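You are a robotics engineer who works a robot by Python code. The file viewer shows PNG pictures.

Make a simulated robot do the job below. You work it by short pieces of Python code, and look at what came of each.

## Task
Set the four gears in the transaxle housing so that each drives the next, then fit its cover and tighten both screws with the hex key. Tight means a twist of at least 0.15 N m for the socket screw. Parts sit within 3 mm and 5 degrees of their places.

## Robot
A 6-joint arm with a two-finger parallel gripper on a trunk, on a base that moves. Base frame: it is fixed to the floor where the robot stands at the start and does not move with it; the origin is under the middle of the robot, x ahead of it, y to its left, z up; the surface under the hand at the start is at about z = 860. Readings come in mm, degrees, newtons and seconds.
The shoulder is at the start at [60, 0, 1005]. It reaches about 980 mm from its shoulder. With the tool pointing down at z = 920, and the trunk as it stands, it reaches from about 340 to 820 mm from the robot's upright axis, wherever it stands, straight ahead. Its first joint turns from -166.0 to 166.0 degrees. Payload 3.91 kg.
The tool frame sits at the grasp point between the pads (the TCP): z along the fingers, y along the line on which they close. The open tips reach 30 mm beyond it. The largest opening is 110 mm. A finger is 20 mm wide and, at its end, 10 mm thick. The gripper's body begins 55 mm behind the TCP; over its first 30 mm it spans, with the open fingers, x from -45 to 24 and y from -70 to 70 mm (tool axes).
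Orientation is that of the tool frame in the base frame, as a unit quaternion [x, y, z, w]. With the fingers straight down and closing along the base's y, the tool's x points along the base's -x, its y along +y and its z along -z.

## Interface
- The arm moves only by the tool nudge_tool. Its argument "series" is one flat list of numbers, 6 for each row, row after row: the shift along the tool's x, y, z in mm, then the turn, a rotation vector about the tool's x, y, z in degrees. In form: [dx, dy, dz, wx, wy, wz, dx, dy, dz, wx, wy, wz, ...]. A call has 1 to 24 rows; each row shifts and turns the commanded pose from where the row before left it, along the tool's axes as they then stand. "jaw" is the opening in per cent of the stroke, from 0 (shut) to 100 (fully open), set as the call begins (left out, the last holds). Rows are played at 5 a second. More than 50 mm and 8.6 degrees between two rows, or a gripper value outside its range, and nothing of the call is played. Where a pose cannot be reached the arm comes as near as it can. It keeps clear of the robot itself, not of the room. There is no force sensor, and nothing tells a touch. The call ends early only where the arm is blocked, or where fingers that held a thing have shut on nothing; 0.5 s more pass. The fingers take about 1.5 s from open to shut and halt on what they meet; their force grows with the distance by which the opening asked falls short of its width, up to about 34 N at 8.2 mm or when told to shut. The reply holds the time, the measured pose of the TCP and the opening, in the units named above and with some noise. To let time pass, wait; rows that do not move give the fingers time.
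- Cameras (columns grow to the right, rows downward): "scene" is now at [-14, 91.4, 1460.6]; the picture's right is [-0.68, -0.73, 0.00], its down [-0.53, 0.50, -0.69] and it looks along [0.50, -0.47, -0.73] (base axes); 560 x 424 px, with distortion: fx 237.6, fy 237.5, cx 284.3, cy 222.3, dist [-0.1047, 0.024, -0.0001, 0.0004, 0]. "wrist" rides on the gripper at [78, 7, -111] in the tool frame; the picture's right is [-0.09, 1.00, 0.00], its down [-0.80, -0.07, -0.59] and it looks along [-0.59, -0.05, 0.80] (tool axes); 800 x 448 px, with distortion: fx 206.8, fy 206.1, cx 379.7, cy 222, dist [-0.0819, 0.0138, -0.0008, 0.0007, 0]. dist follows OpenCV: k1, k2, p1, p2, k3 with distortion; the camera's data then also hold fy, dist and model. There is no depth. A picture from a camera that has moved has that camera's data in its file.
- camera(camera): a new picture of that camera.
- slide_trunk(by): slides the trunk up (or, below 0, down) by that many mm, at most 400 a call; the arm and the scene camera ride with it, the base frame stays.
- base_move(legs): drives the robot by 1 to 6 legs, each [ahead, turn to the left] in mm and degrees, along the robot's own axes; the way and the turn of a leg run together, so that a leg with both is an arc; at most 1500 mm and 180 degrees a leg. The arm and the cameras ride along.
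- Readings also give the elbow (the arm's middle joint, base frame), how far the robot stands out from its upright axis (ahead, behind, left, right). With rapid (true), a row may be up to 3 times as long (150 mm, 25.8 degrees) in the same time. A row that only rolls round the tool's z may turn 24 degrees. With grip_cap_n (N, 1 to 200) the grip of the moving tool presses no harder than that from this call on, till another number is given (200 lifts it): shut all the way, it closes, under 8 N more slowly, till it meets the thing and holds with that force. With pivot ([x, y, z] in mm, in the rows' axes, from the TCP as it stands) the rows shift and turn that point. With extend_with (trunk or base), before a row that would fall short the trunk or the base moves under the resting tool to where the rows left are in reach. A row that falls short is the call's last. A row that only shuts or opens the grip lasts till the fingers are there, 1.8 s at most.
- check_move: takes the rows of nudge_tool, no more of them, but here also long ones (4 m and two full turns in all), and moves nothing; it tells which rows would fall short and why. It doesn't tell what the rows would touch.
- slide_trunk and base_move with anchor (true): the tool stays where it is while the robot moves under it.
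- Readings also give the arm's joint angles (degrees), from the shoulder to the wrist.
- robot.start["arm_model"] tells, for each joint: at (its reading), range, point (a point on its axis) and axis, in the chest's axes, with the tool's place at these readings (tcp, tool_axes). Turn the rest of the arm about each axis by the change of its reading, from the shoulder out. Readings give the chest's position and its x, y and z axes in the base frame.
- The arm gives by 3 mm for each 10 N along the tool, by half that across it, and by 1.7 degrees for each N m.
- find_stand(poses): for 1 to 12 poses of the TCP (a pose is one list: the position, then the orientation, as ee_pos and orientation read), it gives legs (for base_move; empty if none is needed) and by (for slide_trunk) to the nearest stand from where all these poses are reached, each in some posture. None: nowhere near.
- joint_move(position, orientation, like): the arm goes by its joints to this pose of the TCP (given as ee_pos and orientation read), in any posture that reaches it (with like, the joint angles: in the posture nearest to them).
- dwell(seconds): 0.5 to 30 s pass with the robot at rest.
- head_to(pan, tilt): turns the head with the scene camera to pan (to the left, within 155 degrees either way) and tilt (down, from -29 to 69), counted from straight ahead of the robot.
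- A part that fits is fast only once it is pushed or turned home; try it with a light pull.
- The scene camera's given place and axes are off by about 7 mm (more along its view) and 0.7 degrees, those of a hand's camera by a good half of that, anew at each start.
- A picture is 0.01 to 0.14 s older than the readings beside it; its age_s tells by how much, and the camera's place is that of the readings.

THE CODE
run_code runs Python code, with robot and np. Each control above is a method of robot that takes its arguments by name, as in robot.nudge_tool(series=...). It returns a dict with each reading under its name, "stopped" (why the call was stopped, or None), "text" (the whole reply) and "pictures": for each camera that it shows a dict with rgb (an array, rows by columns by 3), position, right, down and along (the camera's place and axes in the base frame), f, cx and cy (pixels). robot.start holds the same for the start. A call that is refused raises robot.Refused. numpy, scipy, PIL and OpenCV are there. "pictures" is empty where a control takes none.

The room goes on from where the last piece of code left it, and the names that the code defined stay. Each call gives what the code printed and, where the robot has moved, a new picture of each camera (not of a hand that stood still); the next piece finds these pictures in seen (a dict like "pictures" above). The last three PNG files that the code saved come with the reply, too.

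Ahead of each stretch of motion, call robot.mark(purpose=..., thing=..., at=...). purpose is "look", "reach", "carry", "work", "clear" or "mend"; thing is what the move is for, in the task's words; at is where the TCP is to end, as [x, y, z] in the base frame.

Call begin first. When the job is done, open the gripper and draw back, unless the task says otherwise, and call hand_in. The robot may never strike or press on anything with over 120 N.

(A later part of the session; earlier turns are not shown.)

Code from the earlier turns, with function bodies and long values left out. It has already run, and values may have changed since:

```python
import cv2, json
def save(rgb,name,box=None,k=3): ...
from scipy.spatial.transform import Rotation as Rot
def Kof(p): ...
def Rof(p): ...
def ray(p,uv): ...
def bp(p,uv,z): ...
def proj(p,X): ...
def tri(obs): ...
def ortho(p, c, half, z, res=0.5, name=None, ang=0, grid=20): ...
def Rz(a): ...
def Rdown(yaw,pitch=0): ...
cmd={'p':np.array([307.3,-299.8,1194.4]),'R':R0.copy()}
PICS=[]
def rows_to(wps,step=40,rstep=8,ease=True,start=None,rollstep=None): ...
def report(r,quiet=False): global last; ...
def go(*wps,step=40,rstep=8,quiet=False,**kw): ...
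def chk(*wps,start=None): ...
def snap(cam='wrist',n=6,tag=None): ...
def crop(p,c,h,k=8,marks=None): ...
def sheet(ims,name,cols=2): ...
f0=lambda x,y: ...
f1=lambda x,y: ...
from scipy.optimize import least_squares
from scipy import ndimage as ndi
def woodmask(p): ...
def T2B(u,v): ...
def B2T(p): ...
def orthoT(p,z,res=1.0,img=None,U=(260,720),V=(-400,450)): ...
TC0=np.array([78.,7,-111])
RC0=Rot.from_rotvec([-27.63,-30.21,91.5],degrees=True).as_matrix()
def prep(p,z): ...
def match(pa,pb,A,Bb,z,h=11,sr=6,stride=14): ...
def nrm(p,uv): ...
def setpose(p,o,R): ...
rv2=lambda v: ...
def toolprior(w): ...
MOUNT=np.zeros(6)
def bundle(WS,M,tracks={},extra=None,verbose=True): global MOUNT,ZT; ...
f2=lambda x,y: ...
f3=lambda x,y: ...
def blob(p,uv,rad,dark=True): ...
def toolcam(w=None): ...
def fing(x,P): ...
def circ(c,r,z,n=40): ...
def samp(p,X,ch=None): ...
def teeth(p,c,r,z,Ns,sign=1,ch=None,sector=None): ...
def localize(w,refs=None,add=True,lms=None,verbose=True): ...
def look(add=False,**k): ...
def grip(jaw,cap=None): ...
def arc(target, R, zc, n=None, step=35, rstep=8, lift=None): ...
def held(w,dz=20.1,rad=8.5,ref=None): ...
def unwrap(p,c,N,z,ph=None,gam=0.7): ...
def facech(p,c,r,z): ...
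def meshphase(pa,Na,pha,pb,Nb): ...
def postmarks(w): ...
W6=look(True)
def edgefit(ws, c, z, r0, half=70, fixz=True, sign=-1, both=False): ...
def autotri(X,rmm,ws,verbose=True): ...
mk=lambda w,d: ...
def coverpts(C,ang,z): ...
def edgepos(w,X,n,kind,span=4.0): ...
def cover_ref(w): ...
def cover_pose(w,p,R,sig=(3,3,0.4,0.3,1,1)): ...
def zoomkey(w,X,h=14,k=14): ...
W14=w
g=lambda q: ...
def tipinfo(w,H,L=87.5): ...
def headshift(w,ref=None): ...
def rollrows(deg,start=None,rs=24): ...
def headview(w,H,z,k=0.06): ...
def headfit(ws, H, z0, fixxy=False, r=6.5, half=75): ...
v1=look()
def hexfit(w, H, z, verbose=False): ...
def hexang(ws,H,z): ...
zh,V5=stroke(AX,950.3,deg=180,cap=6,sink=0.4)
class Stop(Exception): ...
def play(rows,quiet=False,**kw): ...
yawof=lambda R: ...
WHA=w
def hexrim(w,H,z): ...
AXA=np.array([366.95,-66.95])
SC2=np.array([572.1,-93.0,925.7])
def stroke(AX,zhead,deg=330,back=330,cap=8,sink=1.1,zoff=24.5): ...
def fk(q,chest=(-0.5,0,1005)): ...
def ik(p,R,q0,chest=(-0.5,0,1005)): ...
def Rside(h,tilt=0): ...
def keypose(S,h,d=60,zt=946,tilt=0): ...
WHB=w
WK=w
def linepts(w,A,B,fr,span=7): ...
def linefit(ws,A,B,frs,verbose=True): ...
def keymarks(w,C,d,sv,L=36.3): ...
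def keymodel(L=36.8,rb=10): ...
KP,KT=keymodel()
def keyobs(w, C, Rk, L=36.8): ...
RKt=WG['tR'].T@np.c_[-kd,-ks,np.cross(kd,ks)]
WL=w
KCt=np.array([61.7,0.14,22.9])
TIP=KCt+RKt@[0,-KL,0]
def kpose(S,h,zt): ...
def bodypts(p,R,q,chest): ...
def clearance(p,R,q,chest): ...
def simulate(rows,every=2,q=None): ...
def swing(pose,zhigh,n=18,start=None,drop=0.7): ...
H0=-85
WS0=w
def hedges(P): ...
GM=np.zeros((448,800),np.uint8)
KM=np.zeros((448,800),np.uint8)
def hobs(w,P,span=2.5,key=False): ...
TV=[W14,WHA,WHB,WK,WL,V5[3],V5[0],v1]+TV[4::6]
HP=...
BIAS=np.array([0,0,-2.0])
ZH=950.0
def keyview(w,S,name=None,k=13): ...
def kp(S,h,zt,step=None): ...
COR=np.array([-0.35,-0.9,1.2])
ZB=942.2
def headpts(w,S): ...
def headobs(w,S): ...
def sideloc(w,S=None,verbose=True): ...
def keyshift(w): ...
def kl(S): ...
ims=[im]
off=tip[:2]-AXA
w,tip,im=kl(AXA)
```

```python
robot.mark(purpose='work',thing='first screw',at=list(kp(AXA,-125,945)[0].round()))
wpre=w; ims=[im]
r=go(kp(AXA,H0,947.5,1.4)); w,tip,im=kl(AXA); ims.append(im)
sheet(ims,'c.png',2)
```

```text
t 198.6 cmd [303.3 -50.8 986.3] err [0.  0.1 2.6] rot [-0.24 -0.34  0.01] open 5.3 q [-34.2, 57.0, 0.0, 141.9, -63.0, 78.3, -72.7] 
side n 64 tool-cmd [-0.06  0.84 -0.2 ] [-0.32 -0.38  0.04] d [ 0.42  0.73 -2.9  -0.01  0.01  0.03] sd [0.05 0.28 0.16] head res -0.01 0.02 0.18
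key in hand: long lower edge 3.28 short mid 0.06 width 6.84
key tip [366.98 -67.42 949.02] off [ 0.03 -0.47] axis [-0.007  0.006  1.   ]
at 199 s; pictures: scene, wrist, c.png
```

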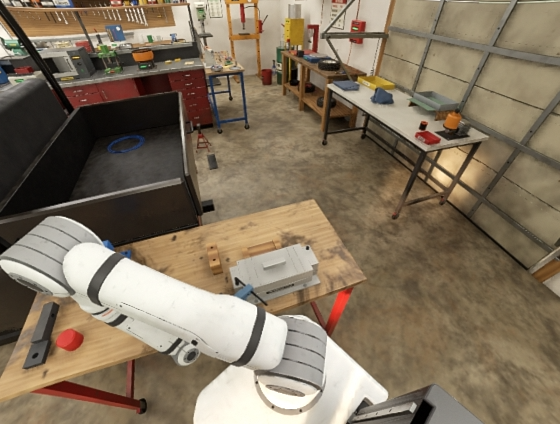

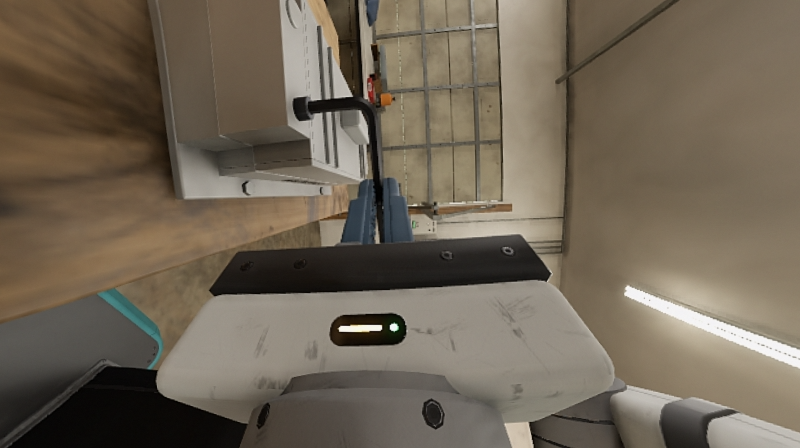

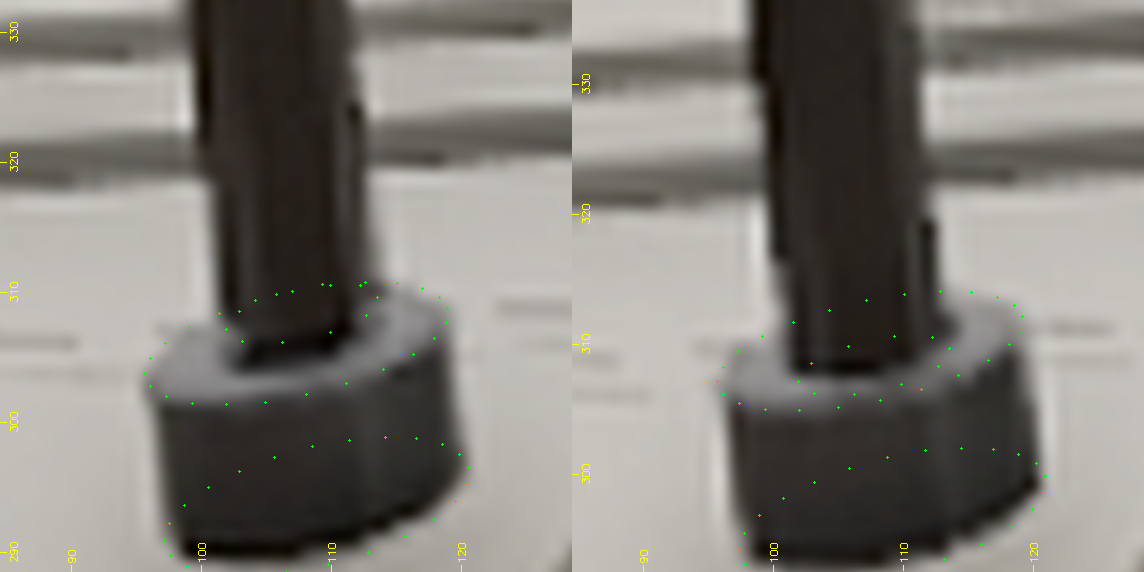

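```python
ims=[im]; h=H0
for i in range(4):
    r=go(kp(AXA,h-3,947.3),kp(AXA,h-6,947.3)); h-=6; w,tip,im=kl(AXA); ims.append(im); print('h',h)
    if tip[2]<948.1 or np.linalg.norm(tip[:2]-AXA)>1.6: break
sheet(ims,'c.png',3)
```

```text
t 199.4 cmd [305.5 -44.2 986.1] err [-0.8  0.1  2.2] rot [-0.02 -0.58  0.08] open 5.4 q [-32.9, 56.1, 0.0, 138.7, -57.7, 79.0, -77.0] 
side n 99 tool-cmd [-0.24  0.79 -0.49] [-0.08 -0.54  0.1 ] d [ 0.64  0.45 -2.68  0.01 -0.02  0.04] sd [0.06 0.28 0.17] head res 0.1 0.12 0.13
key in hand: long lower edge 2.96 short mid 0.19 width 6.92
key tip [366.94 -67.26 948.63] off [-0.01 -0.31] axis [-0.009  0.001  1.   ]
h -91
t 200.2 cmd [308.3 -38.  986.1] err [-1.7  1.3  1.5] rot [ 0.12 -0.51  0.  ] open 5.4 q [-31.2, 55.5, 0.0, 135.3, -52.8, 80.3, -80.8] 
side n 94 tool-cmd [-0.09  0.58 -0.46] [ 0.02 -0.56  0.01] d [ 0.88  0.29 -1.88 -0.01 -0.08  0.03] sd [0.08 0.29 0.17] head res 0.05 0.06 0.07
key in hand: long lower edge 2.92 short mid 0.22 width 6.84
key tip [367.06 -67.49 948.61] off [ 0.11 -0.54] axis [-0.01 -0.    1.  ]
h -97
t 200.9 cmd [311.8 -32.  986.1] err [-0.8 -0.2  1.1] rot [-0.2  -0.4   0.06] open 5.4 q [-29.4, 55.4, 0.0, 132.0, -48.3, 82.1, -83.9] 
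side n 84 tool-cmd [ 0.24  0.68 -0.46] [-0.25 -0.48  0.09] d [ 0.95  0.96 -1.58 -0.04 -0.05  0.03] sd [0.11 0.3  0.18] head res 0.16 0.1 0.17
key in hand: long lower edge 2.92 short mid 0.22 width 6.82
key tip [367.39 -67.5  948.65] off [ 0.44 -0.55] axis [-0.008  0.004  1.   ]
h -103
t 201.7 cmd [315.8 -26.5 986.1] err [-0.9  0.7  1.3] rot [-0.21 -0.48  0.09] open 5.4 q [-27.5, 55.4, 0.0, 128.7, -43.9, 84.2, -86.6] 
side n 71 tool-cmd [ 0.42  1.16 -0.24] [-0.28 -0.48  0.12] d [ 0.93  0.32 -1.41 -0.03 -0.02  0.03] sd [0.15 0.31 0.18] head res 0.1 0.05 0.16
key in hand: long lower edge 2.96 short mid 0.18 width 6.8
key tip [367.6  -67.02 948.89] off [ 0.65 -0.07] axis [-0.008  0.005  1.   ]
h -109
at 202 s; pictures: scene, wrist, c.png
```

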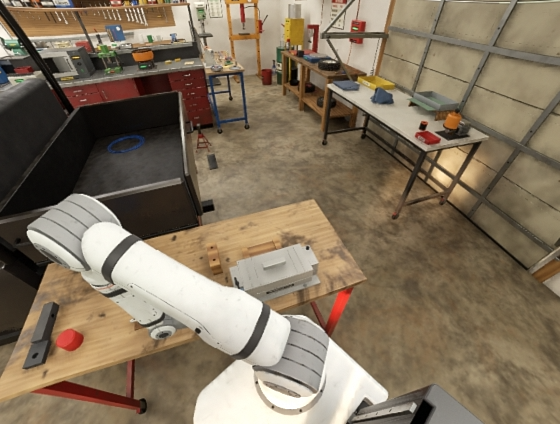

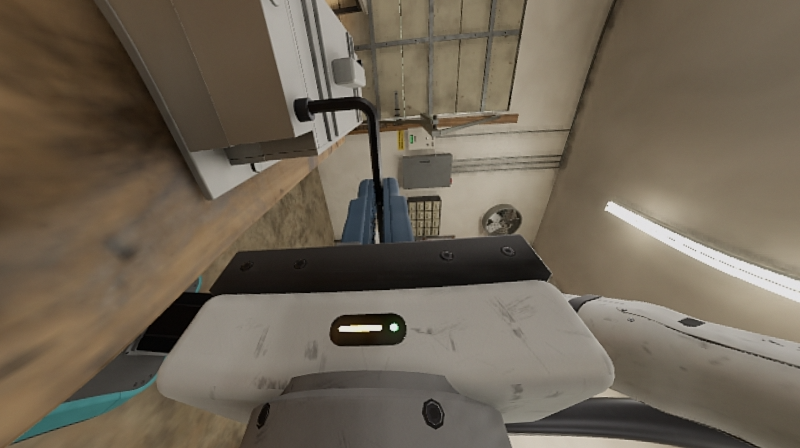

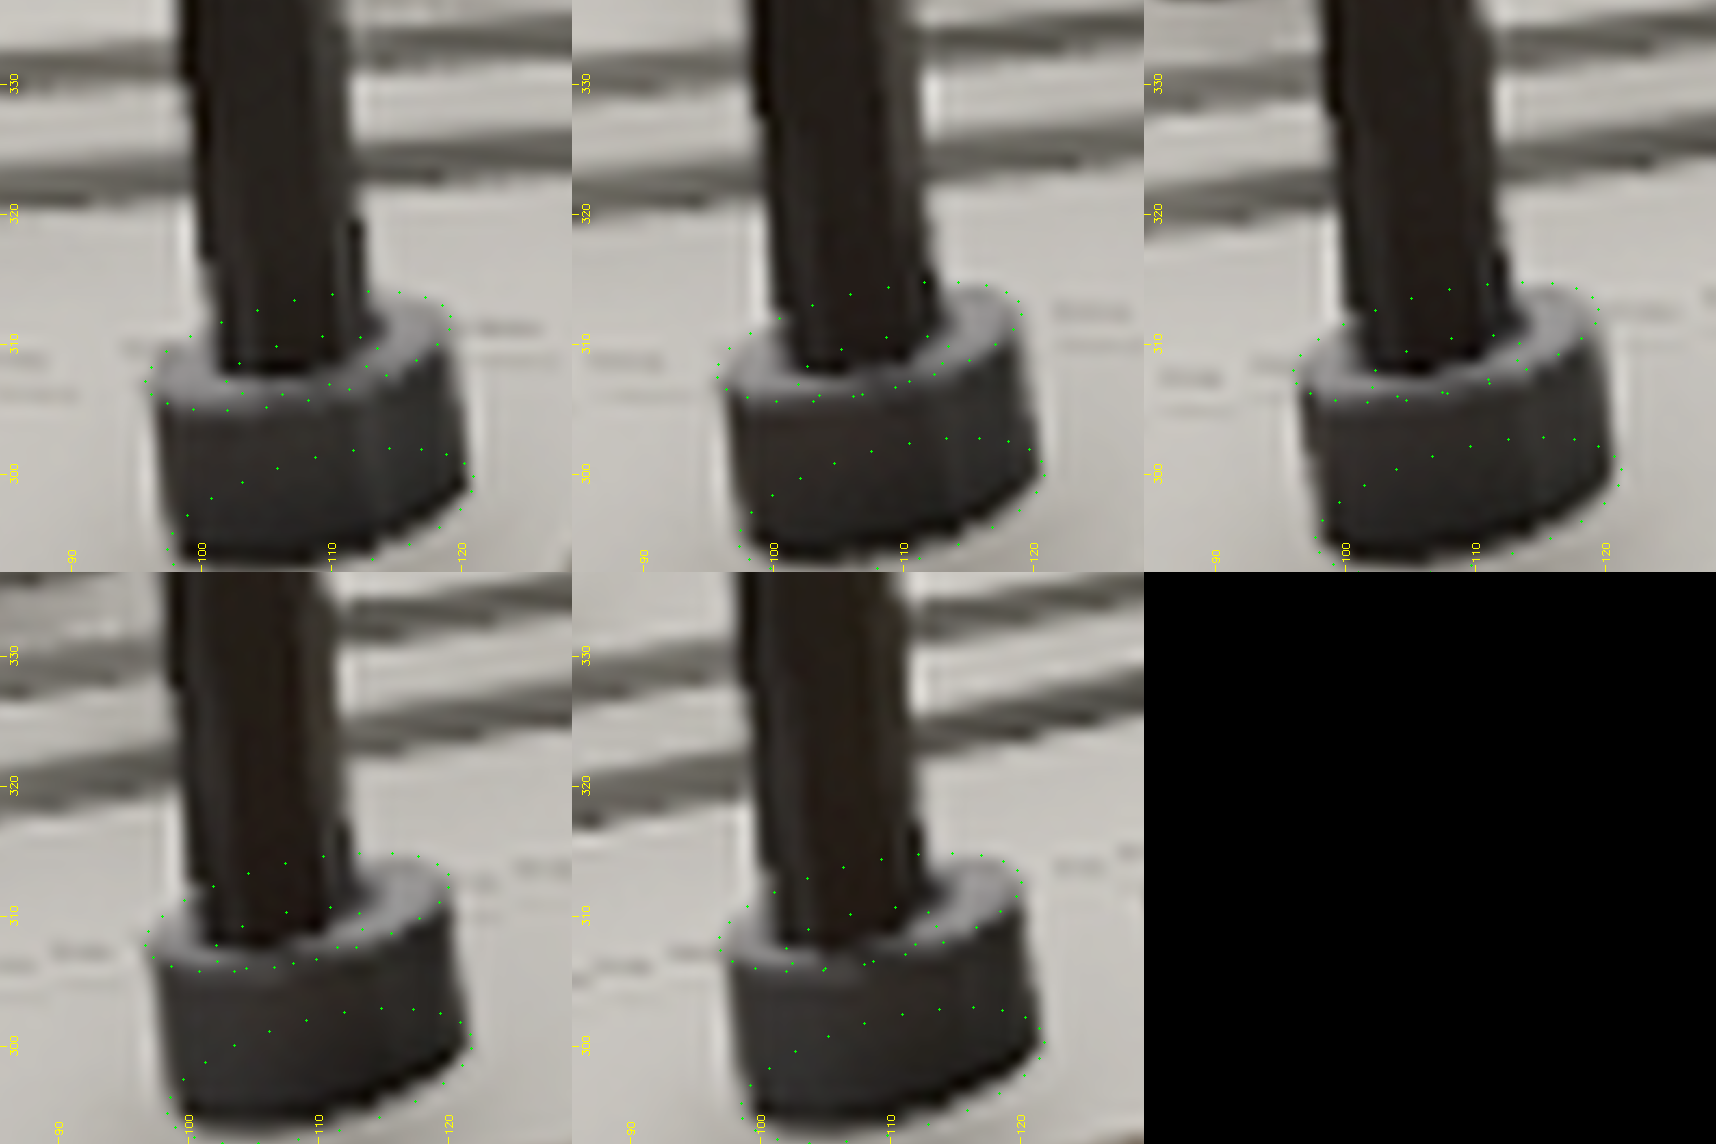

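```python
def stretch(p,lo,hi): return dict(p,rgb=((p['rgb'].astype(float)-lo)/(hi-lo)*255).clip(0,255).astype(np.uint8))
cl=[p for p in PICS if p['cam']=='wrist' and 'tp' in p and abs(p['cp'][0]-648.9)<.3]
ims=[]
for q,H,z in ((W6,[572.5,-92.9],925.7),(cl[0],[572.5,-92.9],925.7),(cl[1],[571.6,-93.3],925.7),(WHA,[367.05,-66.88],949.8),(WHB,[307.95,-336.16],949.8),(W14,SC2,925.7)):
    ims.append(ortho(stretch(q,0,95),H[:2],7.5,z,0.03,grid=0))
sheet(ims,'c.png',3)
sheet([np.rot90(crop(stretch(WS0,0,130),(303,109),14,30))],'h.png',1)
```

```text
at 202 s; pictures: c.png, h.png
```

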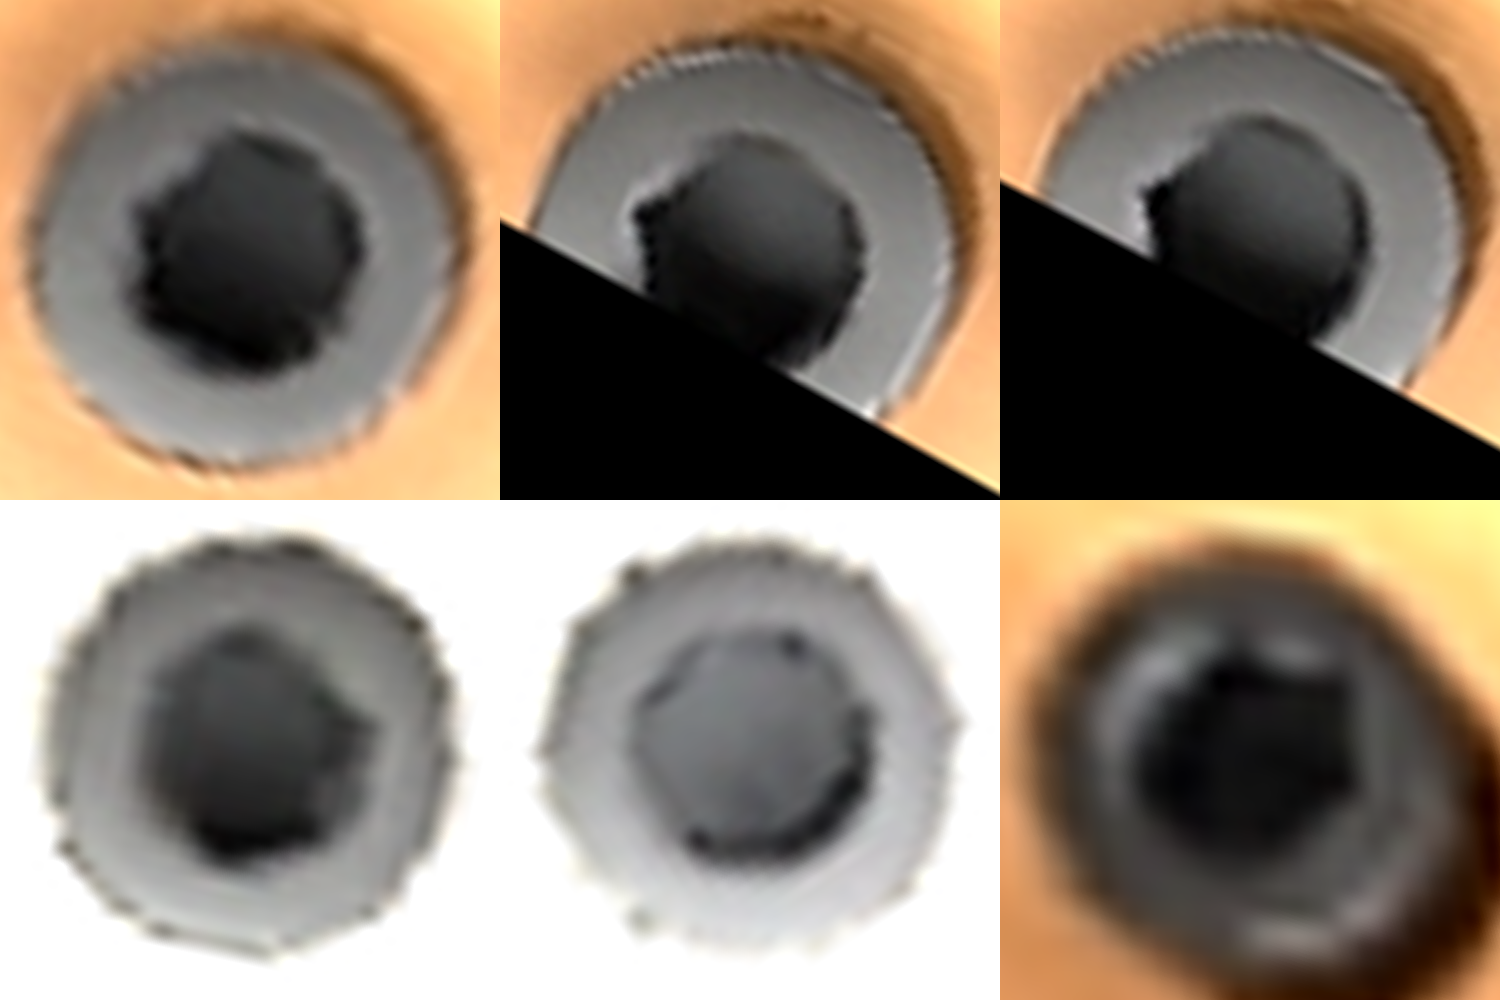

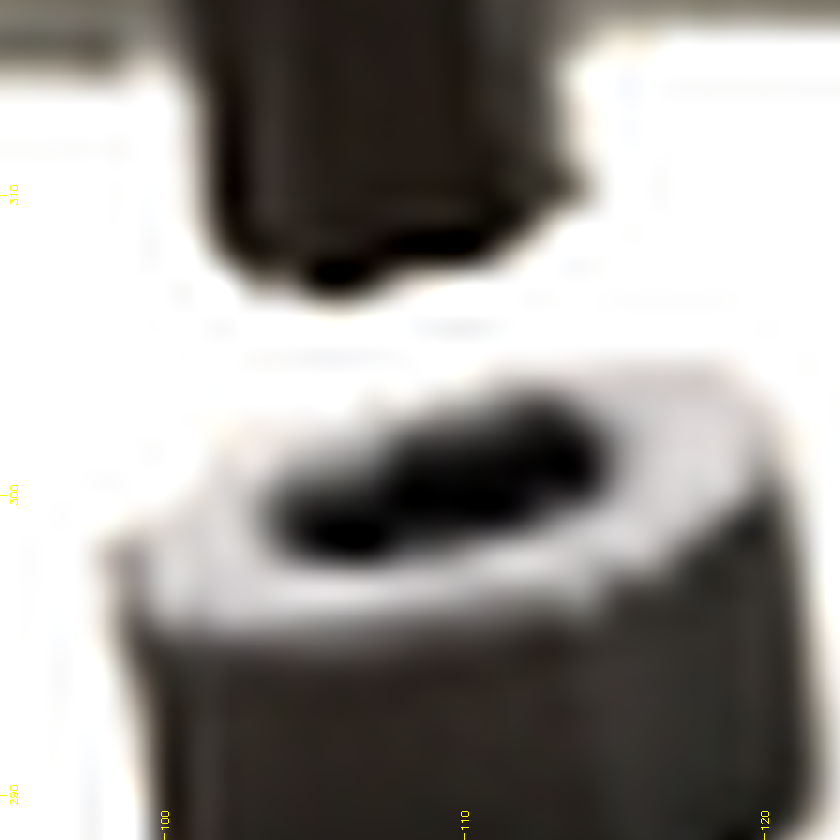

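```python
DL=1.6; TIPC=TIP-[0,0,DL]
def kp(S,h,zt,step=None):
    R=Rside(h)@RKt.T; p=np.r_[S[:2],zt]-R@TIPC+COR; return (p,R) if step is None else (p,R,step)
COR=np.zeros(3); COR=cmd['p']-kp(AXA,-109,947.3)[0]; print(COR)
def keystate(w):
    tc=toolcam(w); out=[]
    for P,T in zip(KP,KT):
        X=KCt+RKt@P; d=RKt@T; n=np.cross(d,X-tc['position']); n/=np.linalg.norm(n); t=np.arange(-6,6,0.04)
        v=np.mean([samp(tc,X+d*e+t[:,None]*n) for e in(-1.5,-.75,0,.75,1.5)],0); gr=np.gradient(ndi.gaussian_filter1d(v,5)); out.append((t[gr.argmin()],t[gr.argmax()]))
    out=np.array(out); tilt=np.median((3.4-out[:9,1])/(KCt[0]+KP[:9,0])); dx=np.median(out[9:15].mean(1))+tilt*16
    return tilt,dx
def kl(S):
    global BIAS
    BIAS=-DL*cmd['R'][:,2]+[0.4,0,-2]
    w=sideloc(snap(),S); tilt,dx=keystate(w); tip=w['tp']+w['tR']@(TIP+[dx,0.25+tilt*61.7,0]); o=tip-np.r_[S[:2],0]
    lat=o[:2]@w['tR'][:2,0]; dep=o[:2]@w['tR'][:2,2]
    print('   h %.1f  tip: left %.2f  far %.2f  z %.2f   in-hand tilt %.2f deg, dx %.2f'%(np.degrees(np.arctan2(w['tR'][1,2],w['tR'][0,2])),lat,dep,tip[2],np.degrees(tilt),dx))
    im=np.ascontiguousarray(np.rot90(crop(g(w),proj(w,np.r_[S[:2],953]),22,13)))
    return w,np.array([lat,dep,tip[2]]),im
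COR+=-1.2*cmd['R'][:,0]
r=go(kp(AXA,-106,948.3),kp(AXA,-103,947.6)); w,t,im=kl(AXA)
sheet([im],'c.png',1)
```

```text
[0.35058002 0.3621623  1.28419228]
t 202.4 cmd [310.8 -31.7 986.4] err [0.5 0.4 1.9] rot [-0.13 -0.48 -0.35] open 5.3 q [-29.4, 55.3, 0.0, 131.8, -47.9, 82.2, -84.2] 
side n 77 tool-cmd [ 1.69  1.92 -0.28] [-0.18 -0.57 -0.26] d [ 1.74  0.88 -1.96 -0.03 -0.05  0.03] sd [0.11 0.31 0.19] head res 0.16 0.05 0.09
   h -103.1  tip: left 0.78  far -0.85  z 950.05   in-hand tilt 0.58 deg, dx 0.23
at 202 s; pictures: scene, wrist, c.png
```

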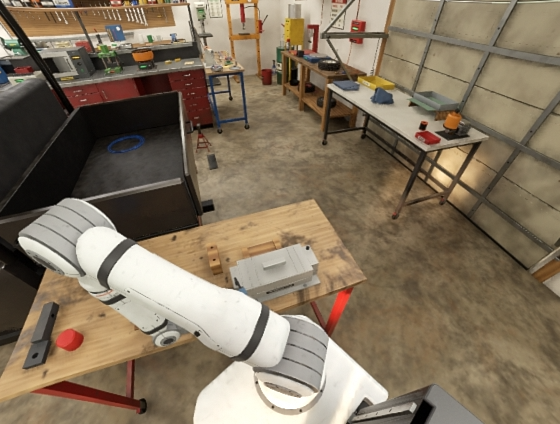

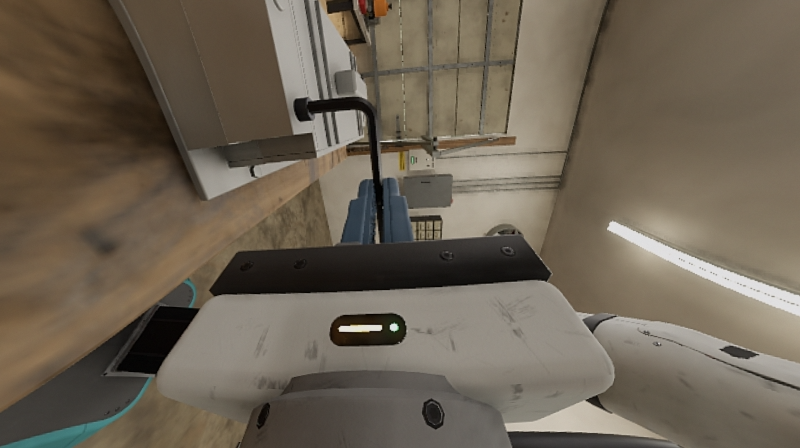

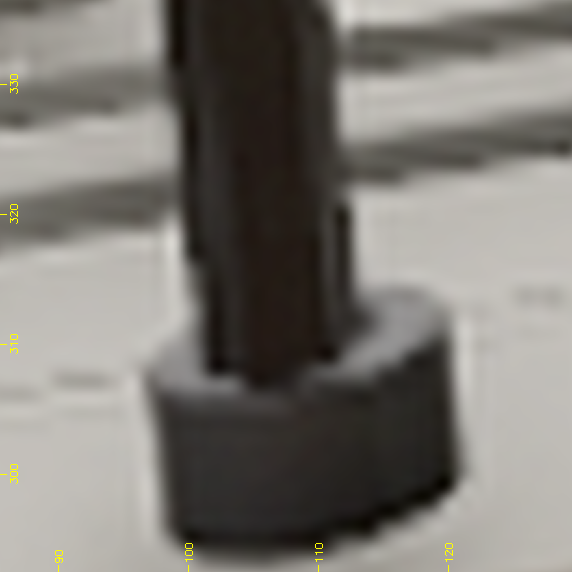

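```python
hz=lambda:np.r_[cmd['R'][:2,2],0]; hx=lambda:np.r_[cmd['R'][:2,0],0]
COR+=1.2*hz()
r=go(kp(AXA,-103,951.0)); w,t,im=kl(AXA)
sheet([im],'c.png',1)
```

```text
t 203.1 cmd [310.5 -32.8 989.8] err [-0.1 -0.2  0.9] rot [ 0.16 -0.12  0.23] open 5.3 q [-29.4, 54.8, 0.0, 132.5, -48.5, 82.0, -84.3] 
side n 80 tool-cmd [ 1.1   1.02 -1.51] [ 0.07 -0.25  0.29] d [ 1.39  1.11 -2.16 -0.05 -0.06  0.02] sd [0.11 0.31 0.19] head res 0.19 0.07 0.24
   h -102.6  tip: left 0.12  far 0.63  z 951.27   in-hand tilt 0.12 deg, dx -0.05
at 203 s; pictures: scene, wrist, c.png
```

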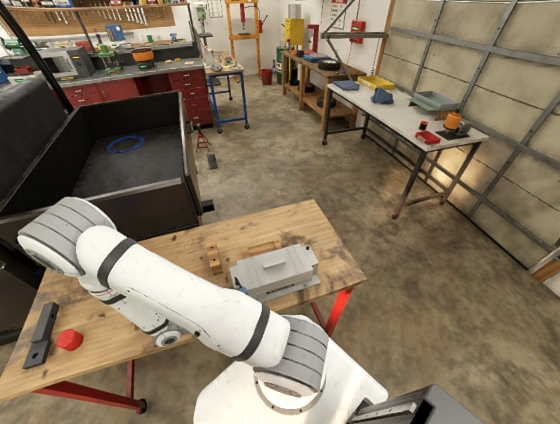

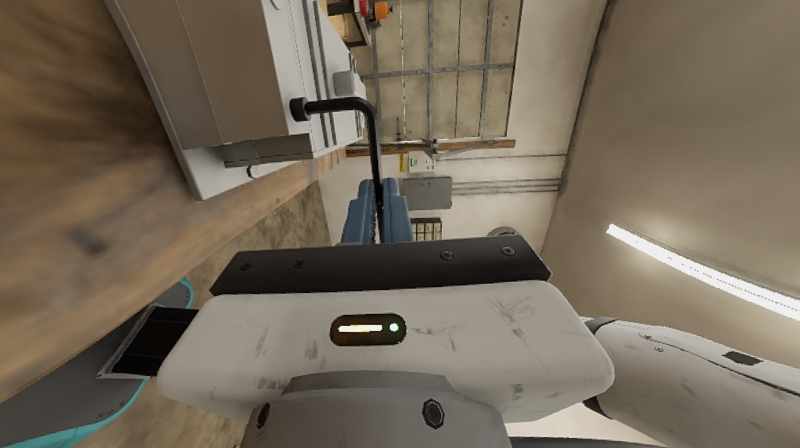

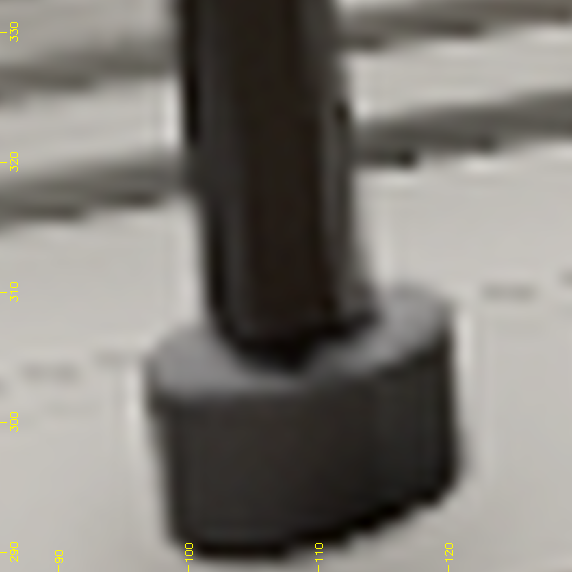

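```python
ims=[im]
r=go(kp(AXA,-103,947.5,1.2)); w,t,im=kl(AXA); ims.append(im)
sheet(ims,'c.png',2)
```

```text
t 204.2 cmd [310.5 -32.8 986.3] err [-0.3  0.4 -0. ] rot [-0.11 -0.33 -0.18] open 5.3 q [-29.3, 55.5, 0.0, 132.0, -48.2, 81.9, -84.1] 
side n 81 tool-cmd [ 1.07  1.67 -1.75] [-0.14 -0.35 -0.04] d [ 1.52  0.76 -1.93 -0.03 -0.07  0.03] sd [0.11 0.3  0.18] head res 0.15 0.07 0.25
   h -102.9  tip: left 0.03  far 0.47  z 947.84   in-hand tilt 0.21 deg, dx 0.07
at 204 s; pictures: scene, wrist, c.png
```

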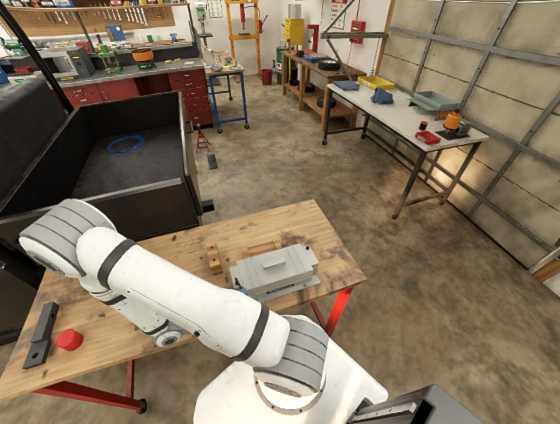

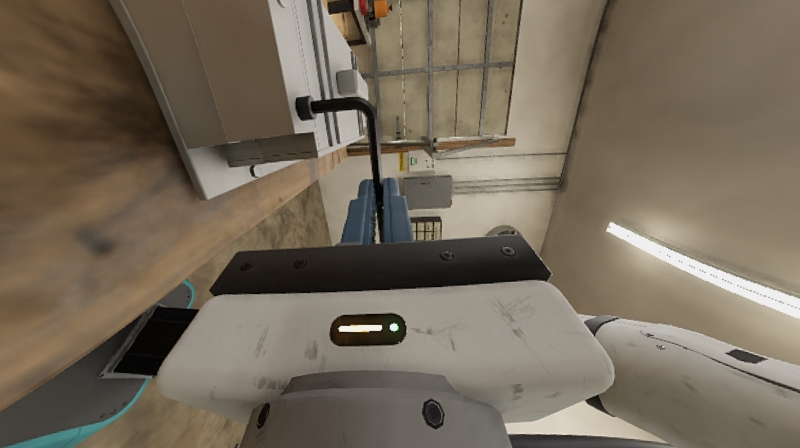

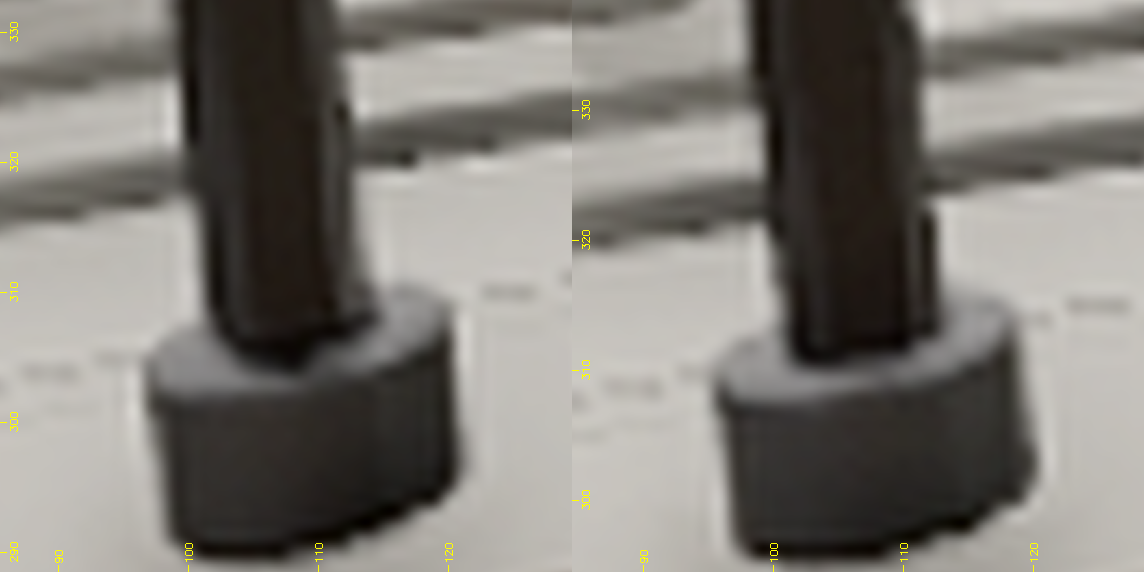

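```python
r=go(kp(AXA,-103,943.3,1.5)); w,t,im=kl(AXA)
sheet([im],'c.png',1)
```

```text
t 205.1 cmd [310.5 -32.8 982.1] err [-0.1 -0.5  1.8] rot [-0.03 -0.34 -0.17] open 5.3 q [-29.4, 56.0, 0.0, 131.8, -48.2, 81.8, -83.7] 
side n 81 tool-cmd [ 0.94  1.59 -0.33] [-0.11 -0.41 -0.05] d [ 0.89  2.5  -1.38 -0.04 -0.05  0.03] sd [0.11 0.3  0.17] head res 0.16 0.1 0.18
   h -102.9  tip: left 0.05  far 0.58  z 945.30   in-hand tilt 0.38 deg, dx 0.18
at 205 s; pictures: scene, wrist, c.png
```

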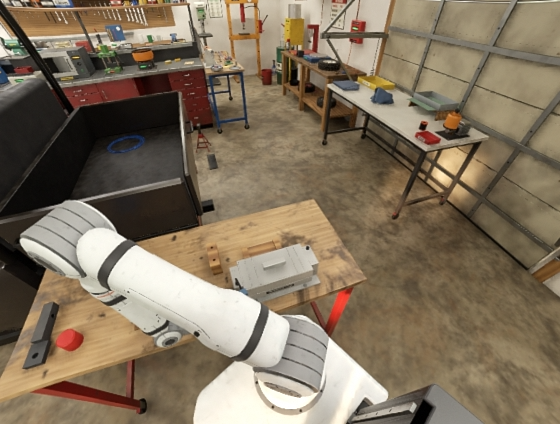

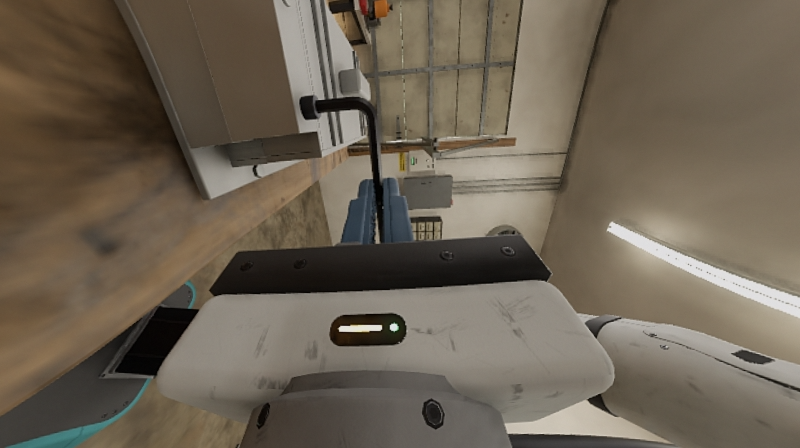

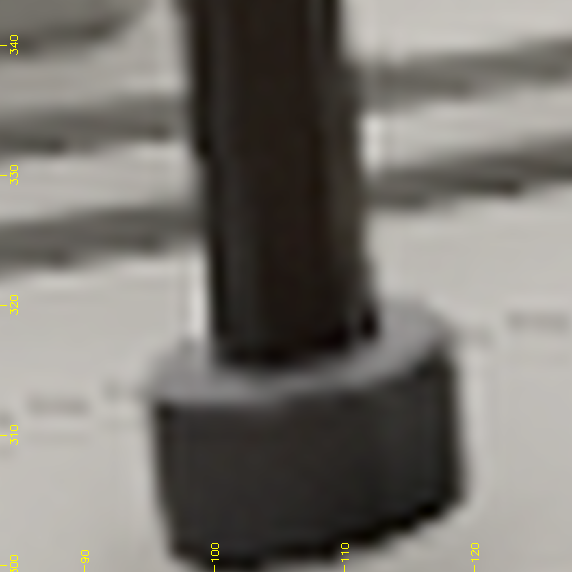

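```python
def tighten(S,h,hmin,dh=8,zt=943.6):
    ims=[]
    while h-dh>=hmin-1e-6:
        r=go(kp(S,h-dh/2,zt),kp(S,h-dh,zt)); h-=dh; w,t,im=kl(S); ims.append(im)
        print('   yaw lag',w['er'][2].round(2),'pull give',((w['tp']-w['cp'])@hz()).round(2))
        if w['er'][2]>0.45 or abs(t[1]-0.5)>1.6 or t[2]>946.6 or abs(t[0])>1.2: break
    sheet(ims,'c.png',3); return h,w
h,w=tighten(AXA,-103,-135)
```

```text
t 205.9 cmd [315.9 -25.5 982.4] err [-1.   0.2  1.1] rot [ 0.05 -0.39  0.03] open 5.3 q [-26.8, 56.0, 0.0, 127.4, -42.5, 84.4, -87.3] 
side n 63 tool-cmd [ 1.3   2.08 -0.34] [-0.05 -0.39 -0.02] d [ 2.02  2.   -1.51 -0.05 -0.01  0.01] sd [0.16 0.32 0.18] head res 0.16 0.05 0.32
   h -110.9  tip: left 0.14  far -0.03  z 945.77   in-hand tilt 0.64 deg, dx 0.27
   yaw lag -0.02 pull give -2.41
t 206.8 cmd [322.2 -18.9 982.4] err [-1.  -0.7  1.2] rot [-0.43 -0.08  0.57] open 5.3 q [-24.1, 56.5, 0.0, 123.3, -37.5, 87.5, -89.8] 
side n 50 tool-cmd [ 0.82  1.07 -0.54] [-0.41 -0.11  0.52] d [ 2.07  1.81 -2.25  0.01 -0.01 -0.  ] sd [0.22 0.33 0.19] head res 0.1 0.07 -0.04
   h -118.4  tip: left 0.04  far 0.81  z 945.47   in-hand tilt 0.48 deg, dx 0.17
   yaw lag 0.52 pull give -1.33
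at 207 s; pictures: scene, wrist, c.png
```

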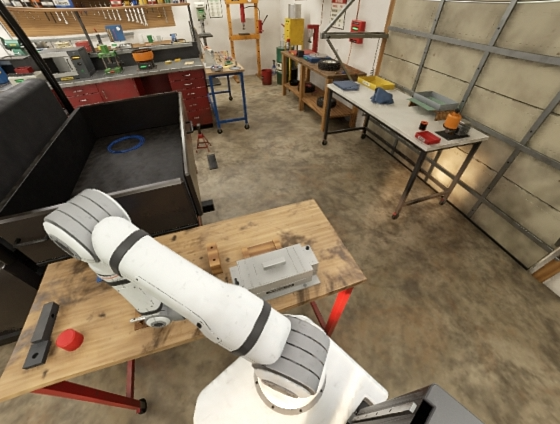

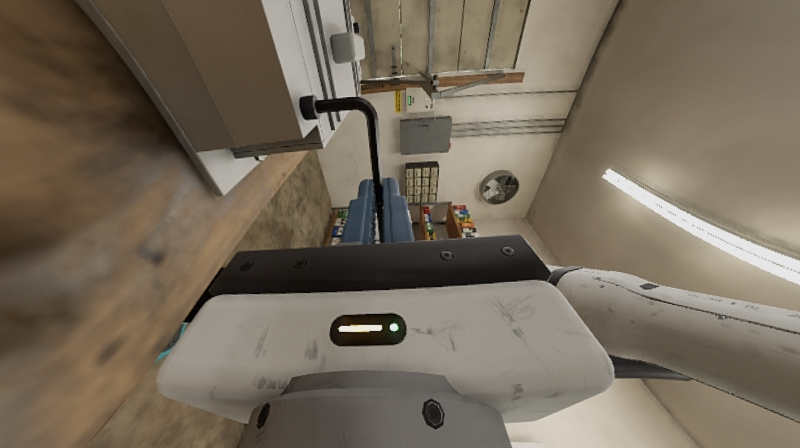

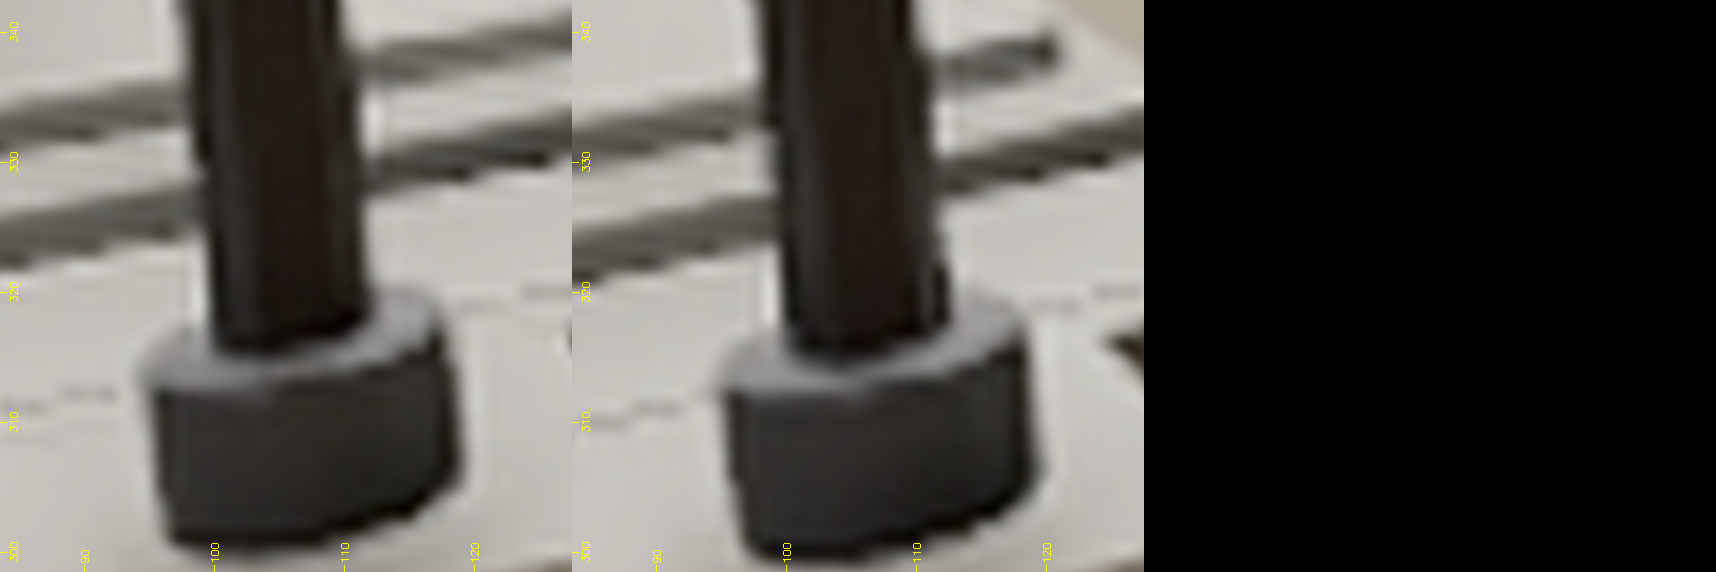

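```python
wt1=w
h,w=tighten(AXA,-119,-123,4)
sheet([np.rot90(crop(g(q),(350,150),62,7)) for q in (wt1,w)],'k.png',2)
```

```text
t 207.5 cmd [325.7 -16.  982.4] err [-1.5 -2.5  3.1] rot [-0.53  0.08  0.05] open 5.3 q [-22.5, 56.8, 0.0, 121.1, -34.7, 89.2, -90.9] 
side n 39 tool-cmd [ 0.55 -0.1  -0.36] [-0.51  0.11  0.17] d [ 1.91  2.19 -2.44 -0.01  0.    0.01] sd [0.27 0.34 0.2 ] head res 0.12 0.04 0.18
   h -122.7  tip: left -0.16  far 2.45  z 945.18   in-hand tilt 0.10 deg, dx -0.20
   yaw lag 0.17 pull give -0.22
at 208 s; pictures: scene, wrist, c.png, k.png
```

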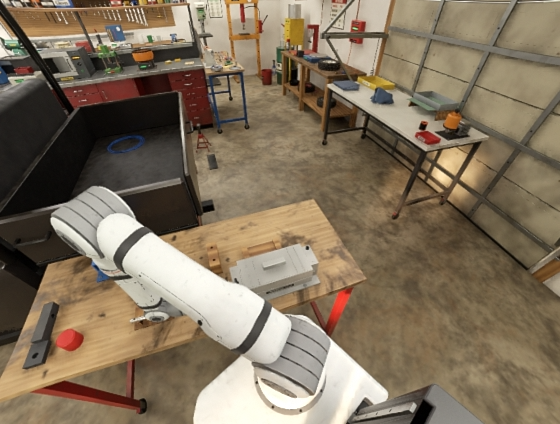

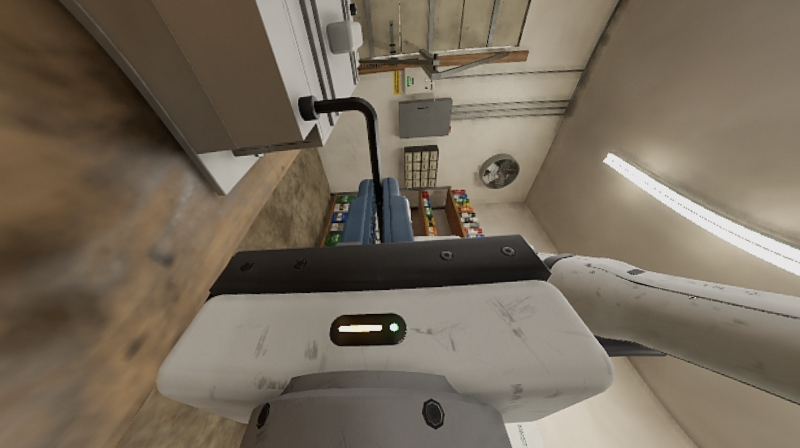

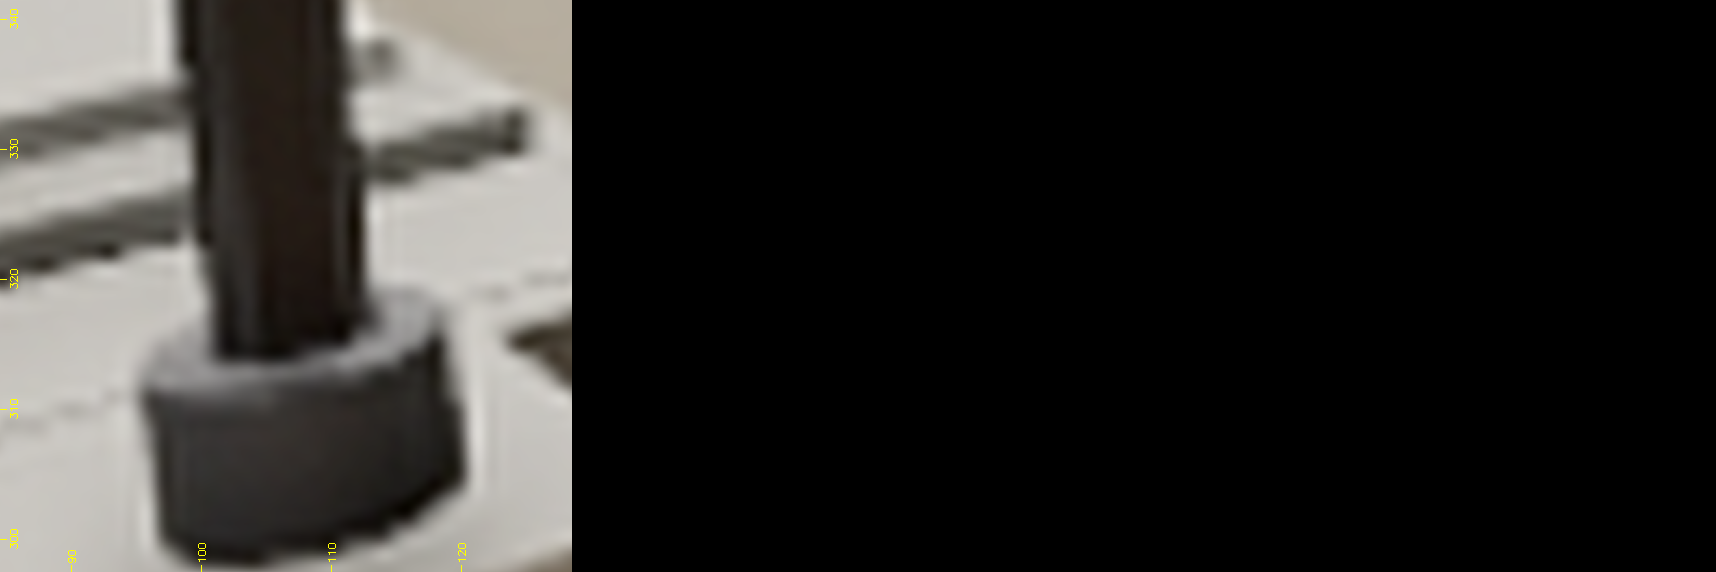

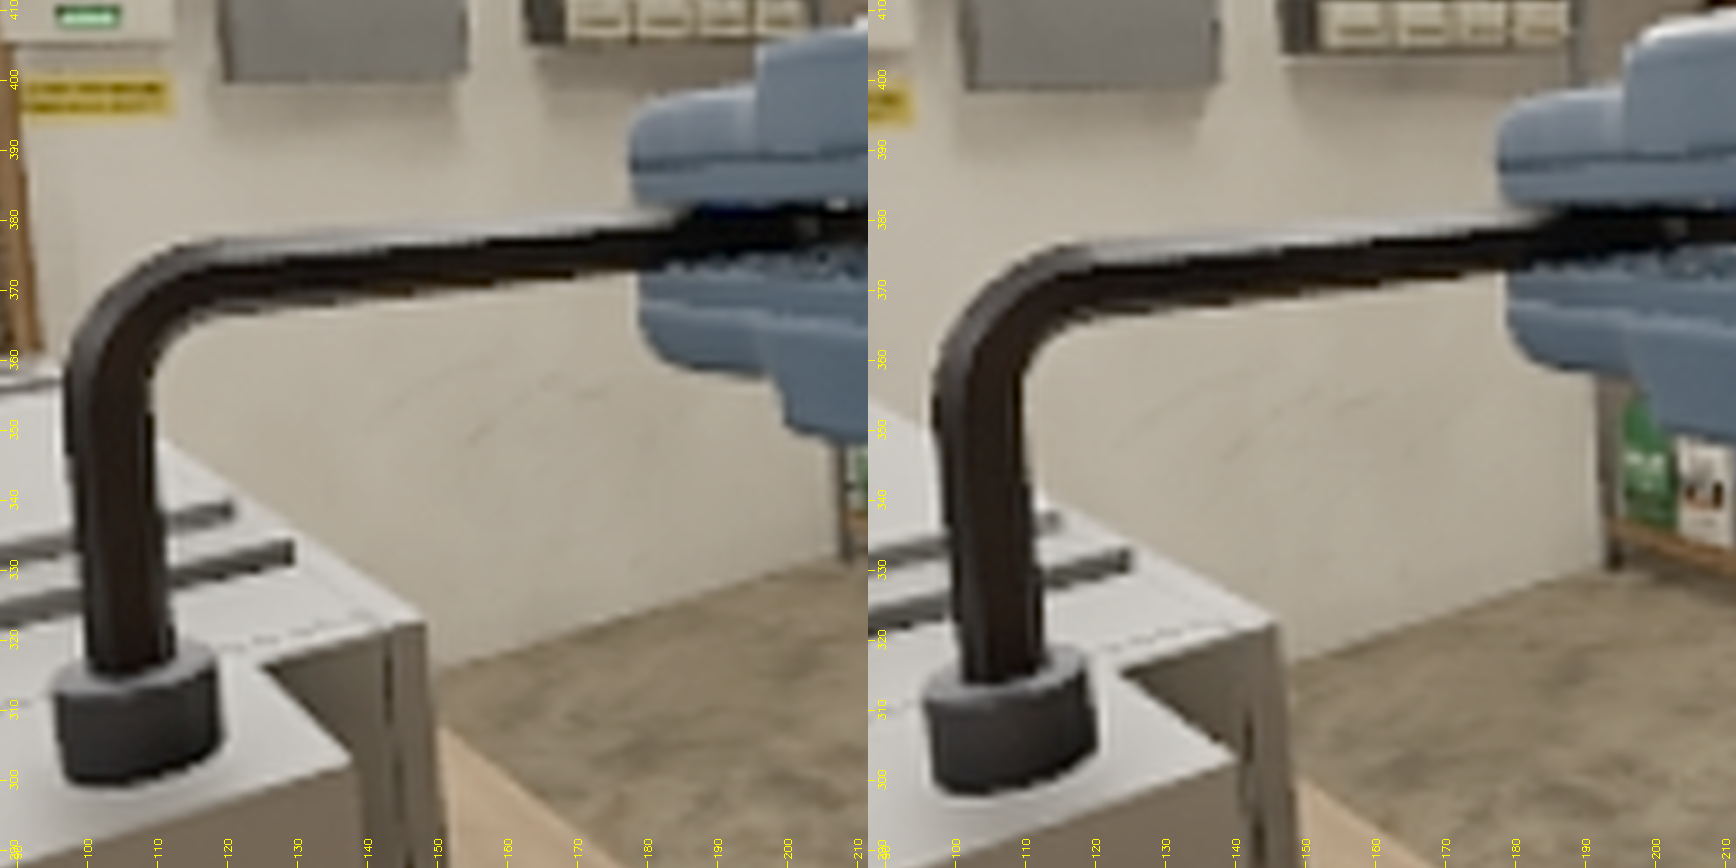

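```python
wt2=w
h,w=tighten(AXA,-123,-125.5,2.5)
sheet([np.rot90(crop(g(q),(350,150),62,7)) for q in (wt1,w)],'k.png',2)
```

```text
t 208.3 cmd [327.9 -14.3 982.4] err [-2.2 -1.   2.1] rot [-0.31 -0.09  0.17] open 5.3 q [-21.5, 56.8, 0.0, 120.0, -33.2, 89.8, -91.4] 
side n 49 tool-cmd [ 0.15 -0.48 -0.33] [-0.32 -0.1   0.23] d [ 1.76  1.4  -2.2  -0.02  0.    0.01] sd [0.27 0.32 0.2 ] head res 0.05 0.0 0.19
   h -125.2  tip: left -0.18  far 2.75  z 945.21   in-hand tilt 0.12 deg, dx -0.22
   yaw lag 0.23 pull give 0.3
at 208 s; pictures: scene, wrist, c.png, k.png
```

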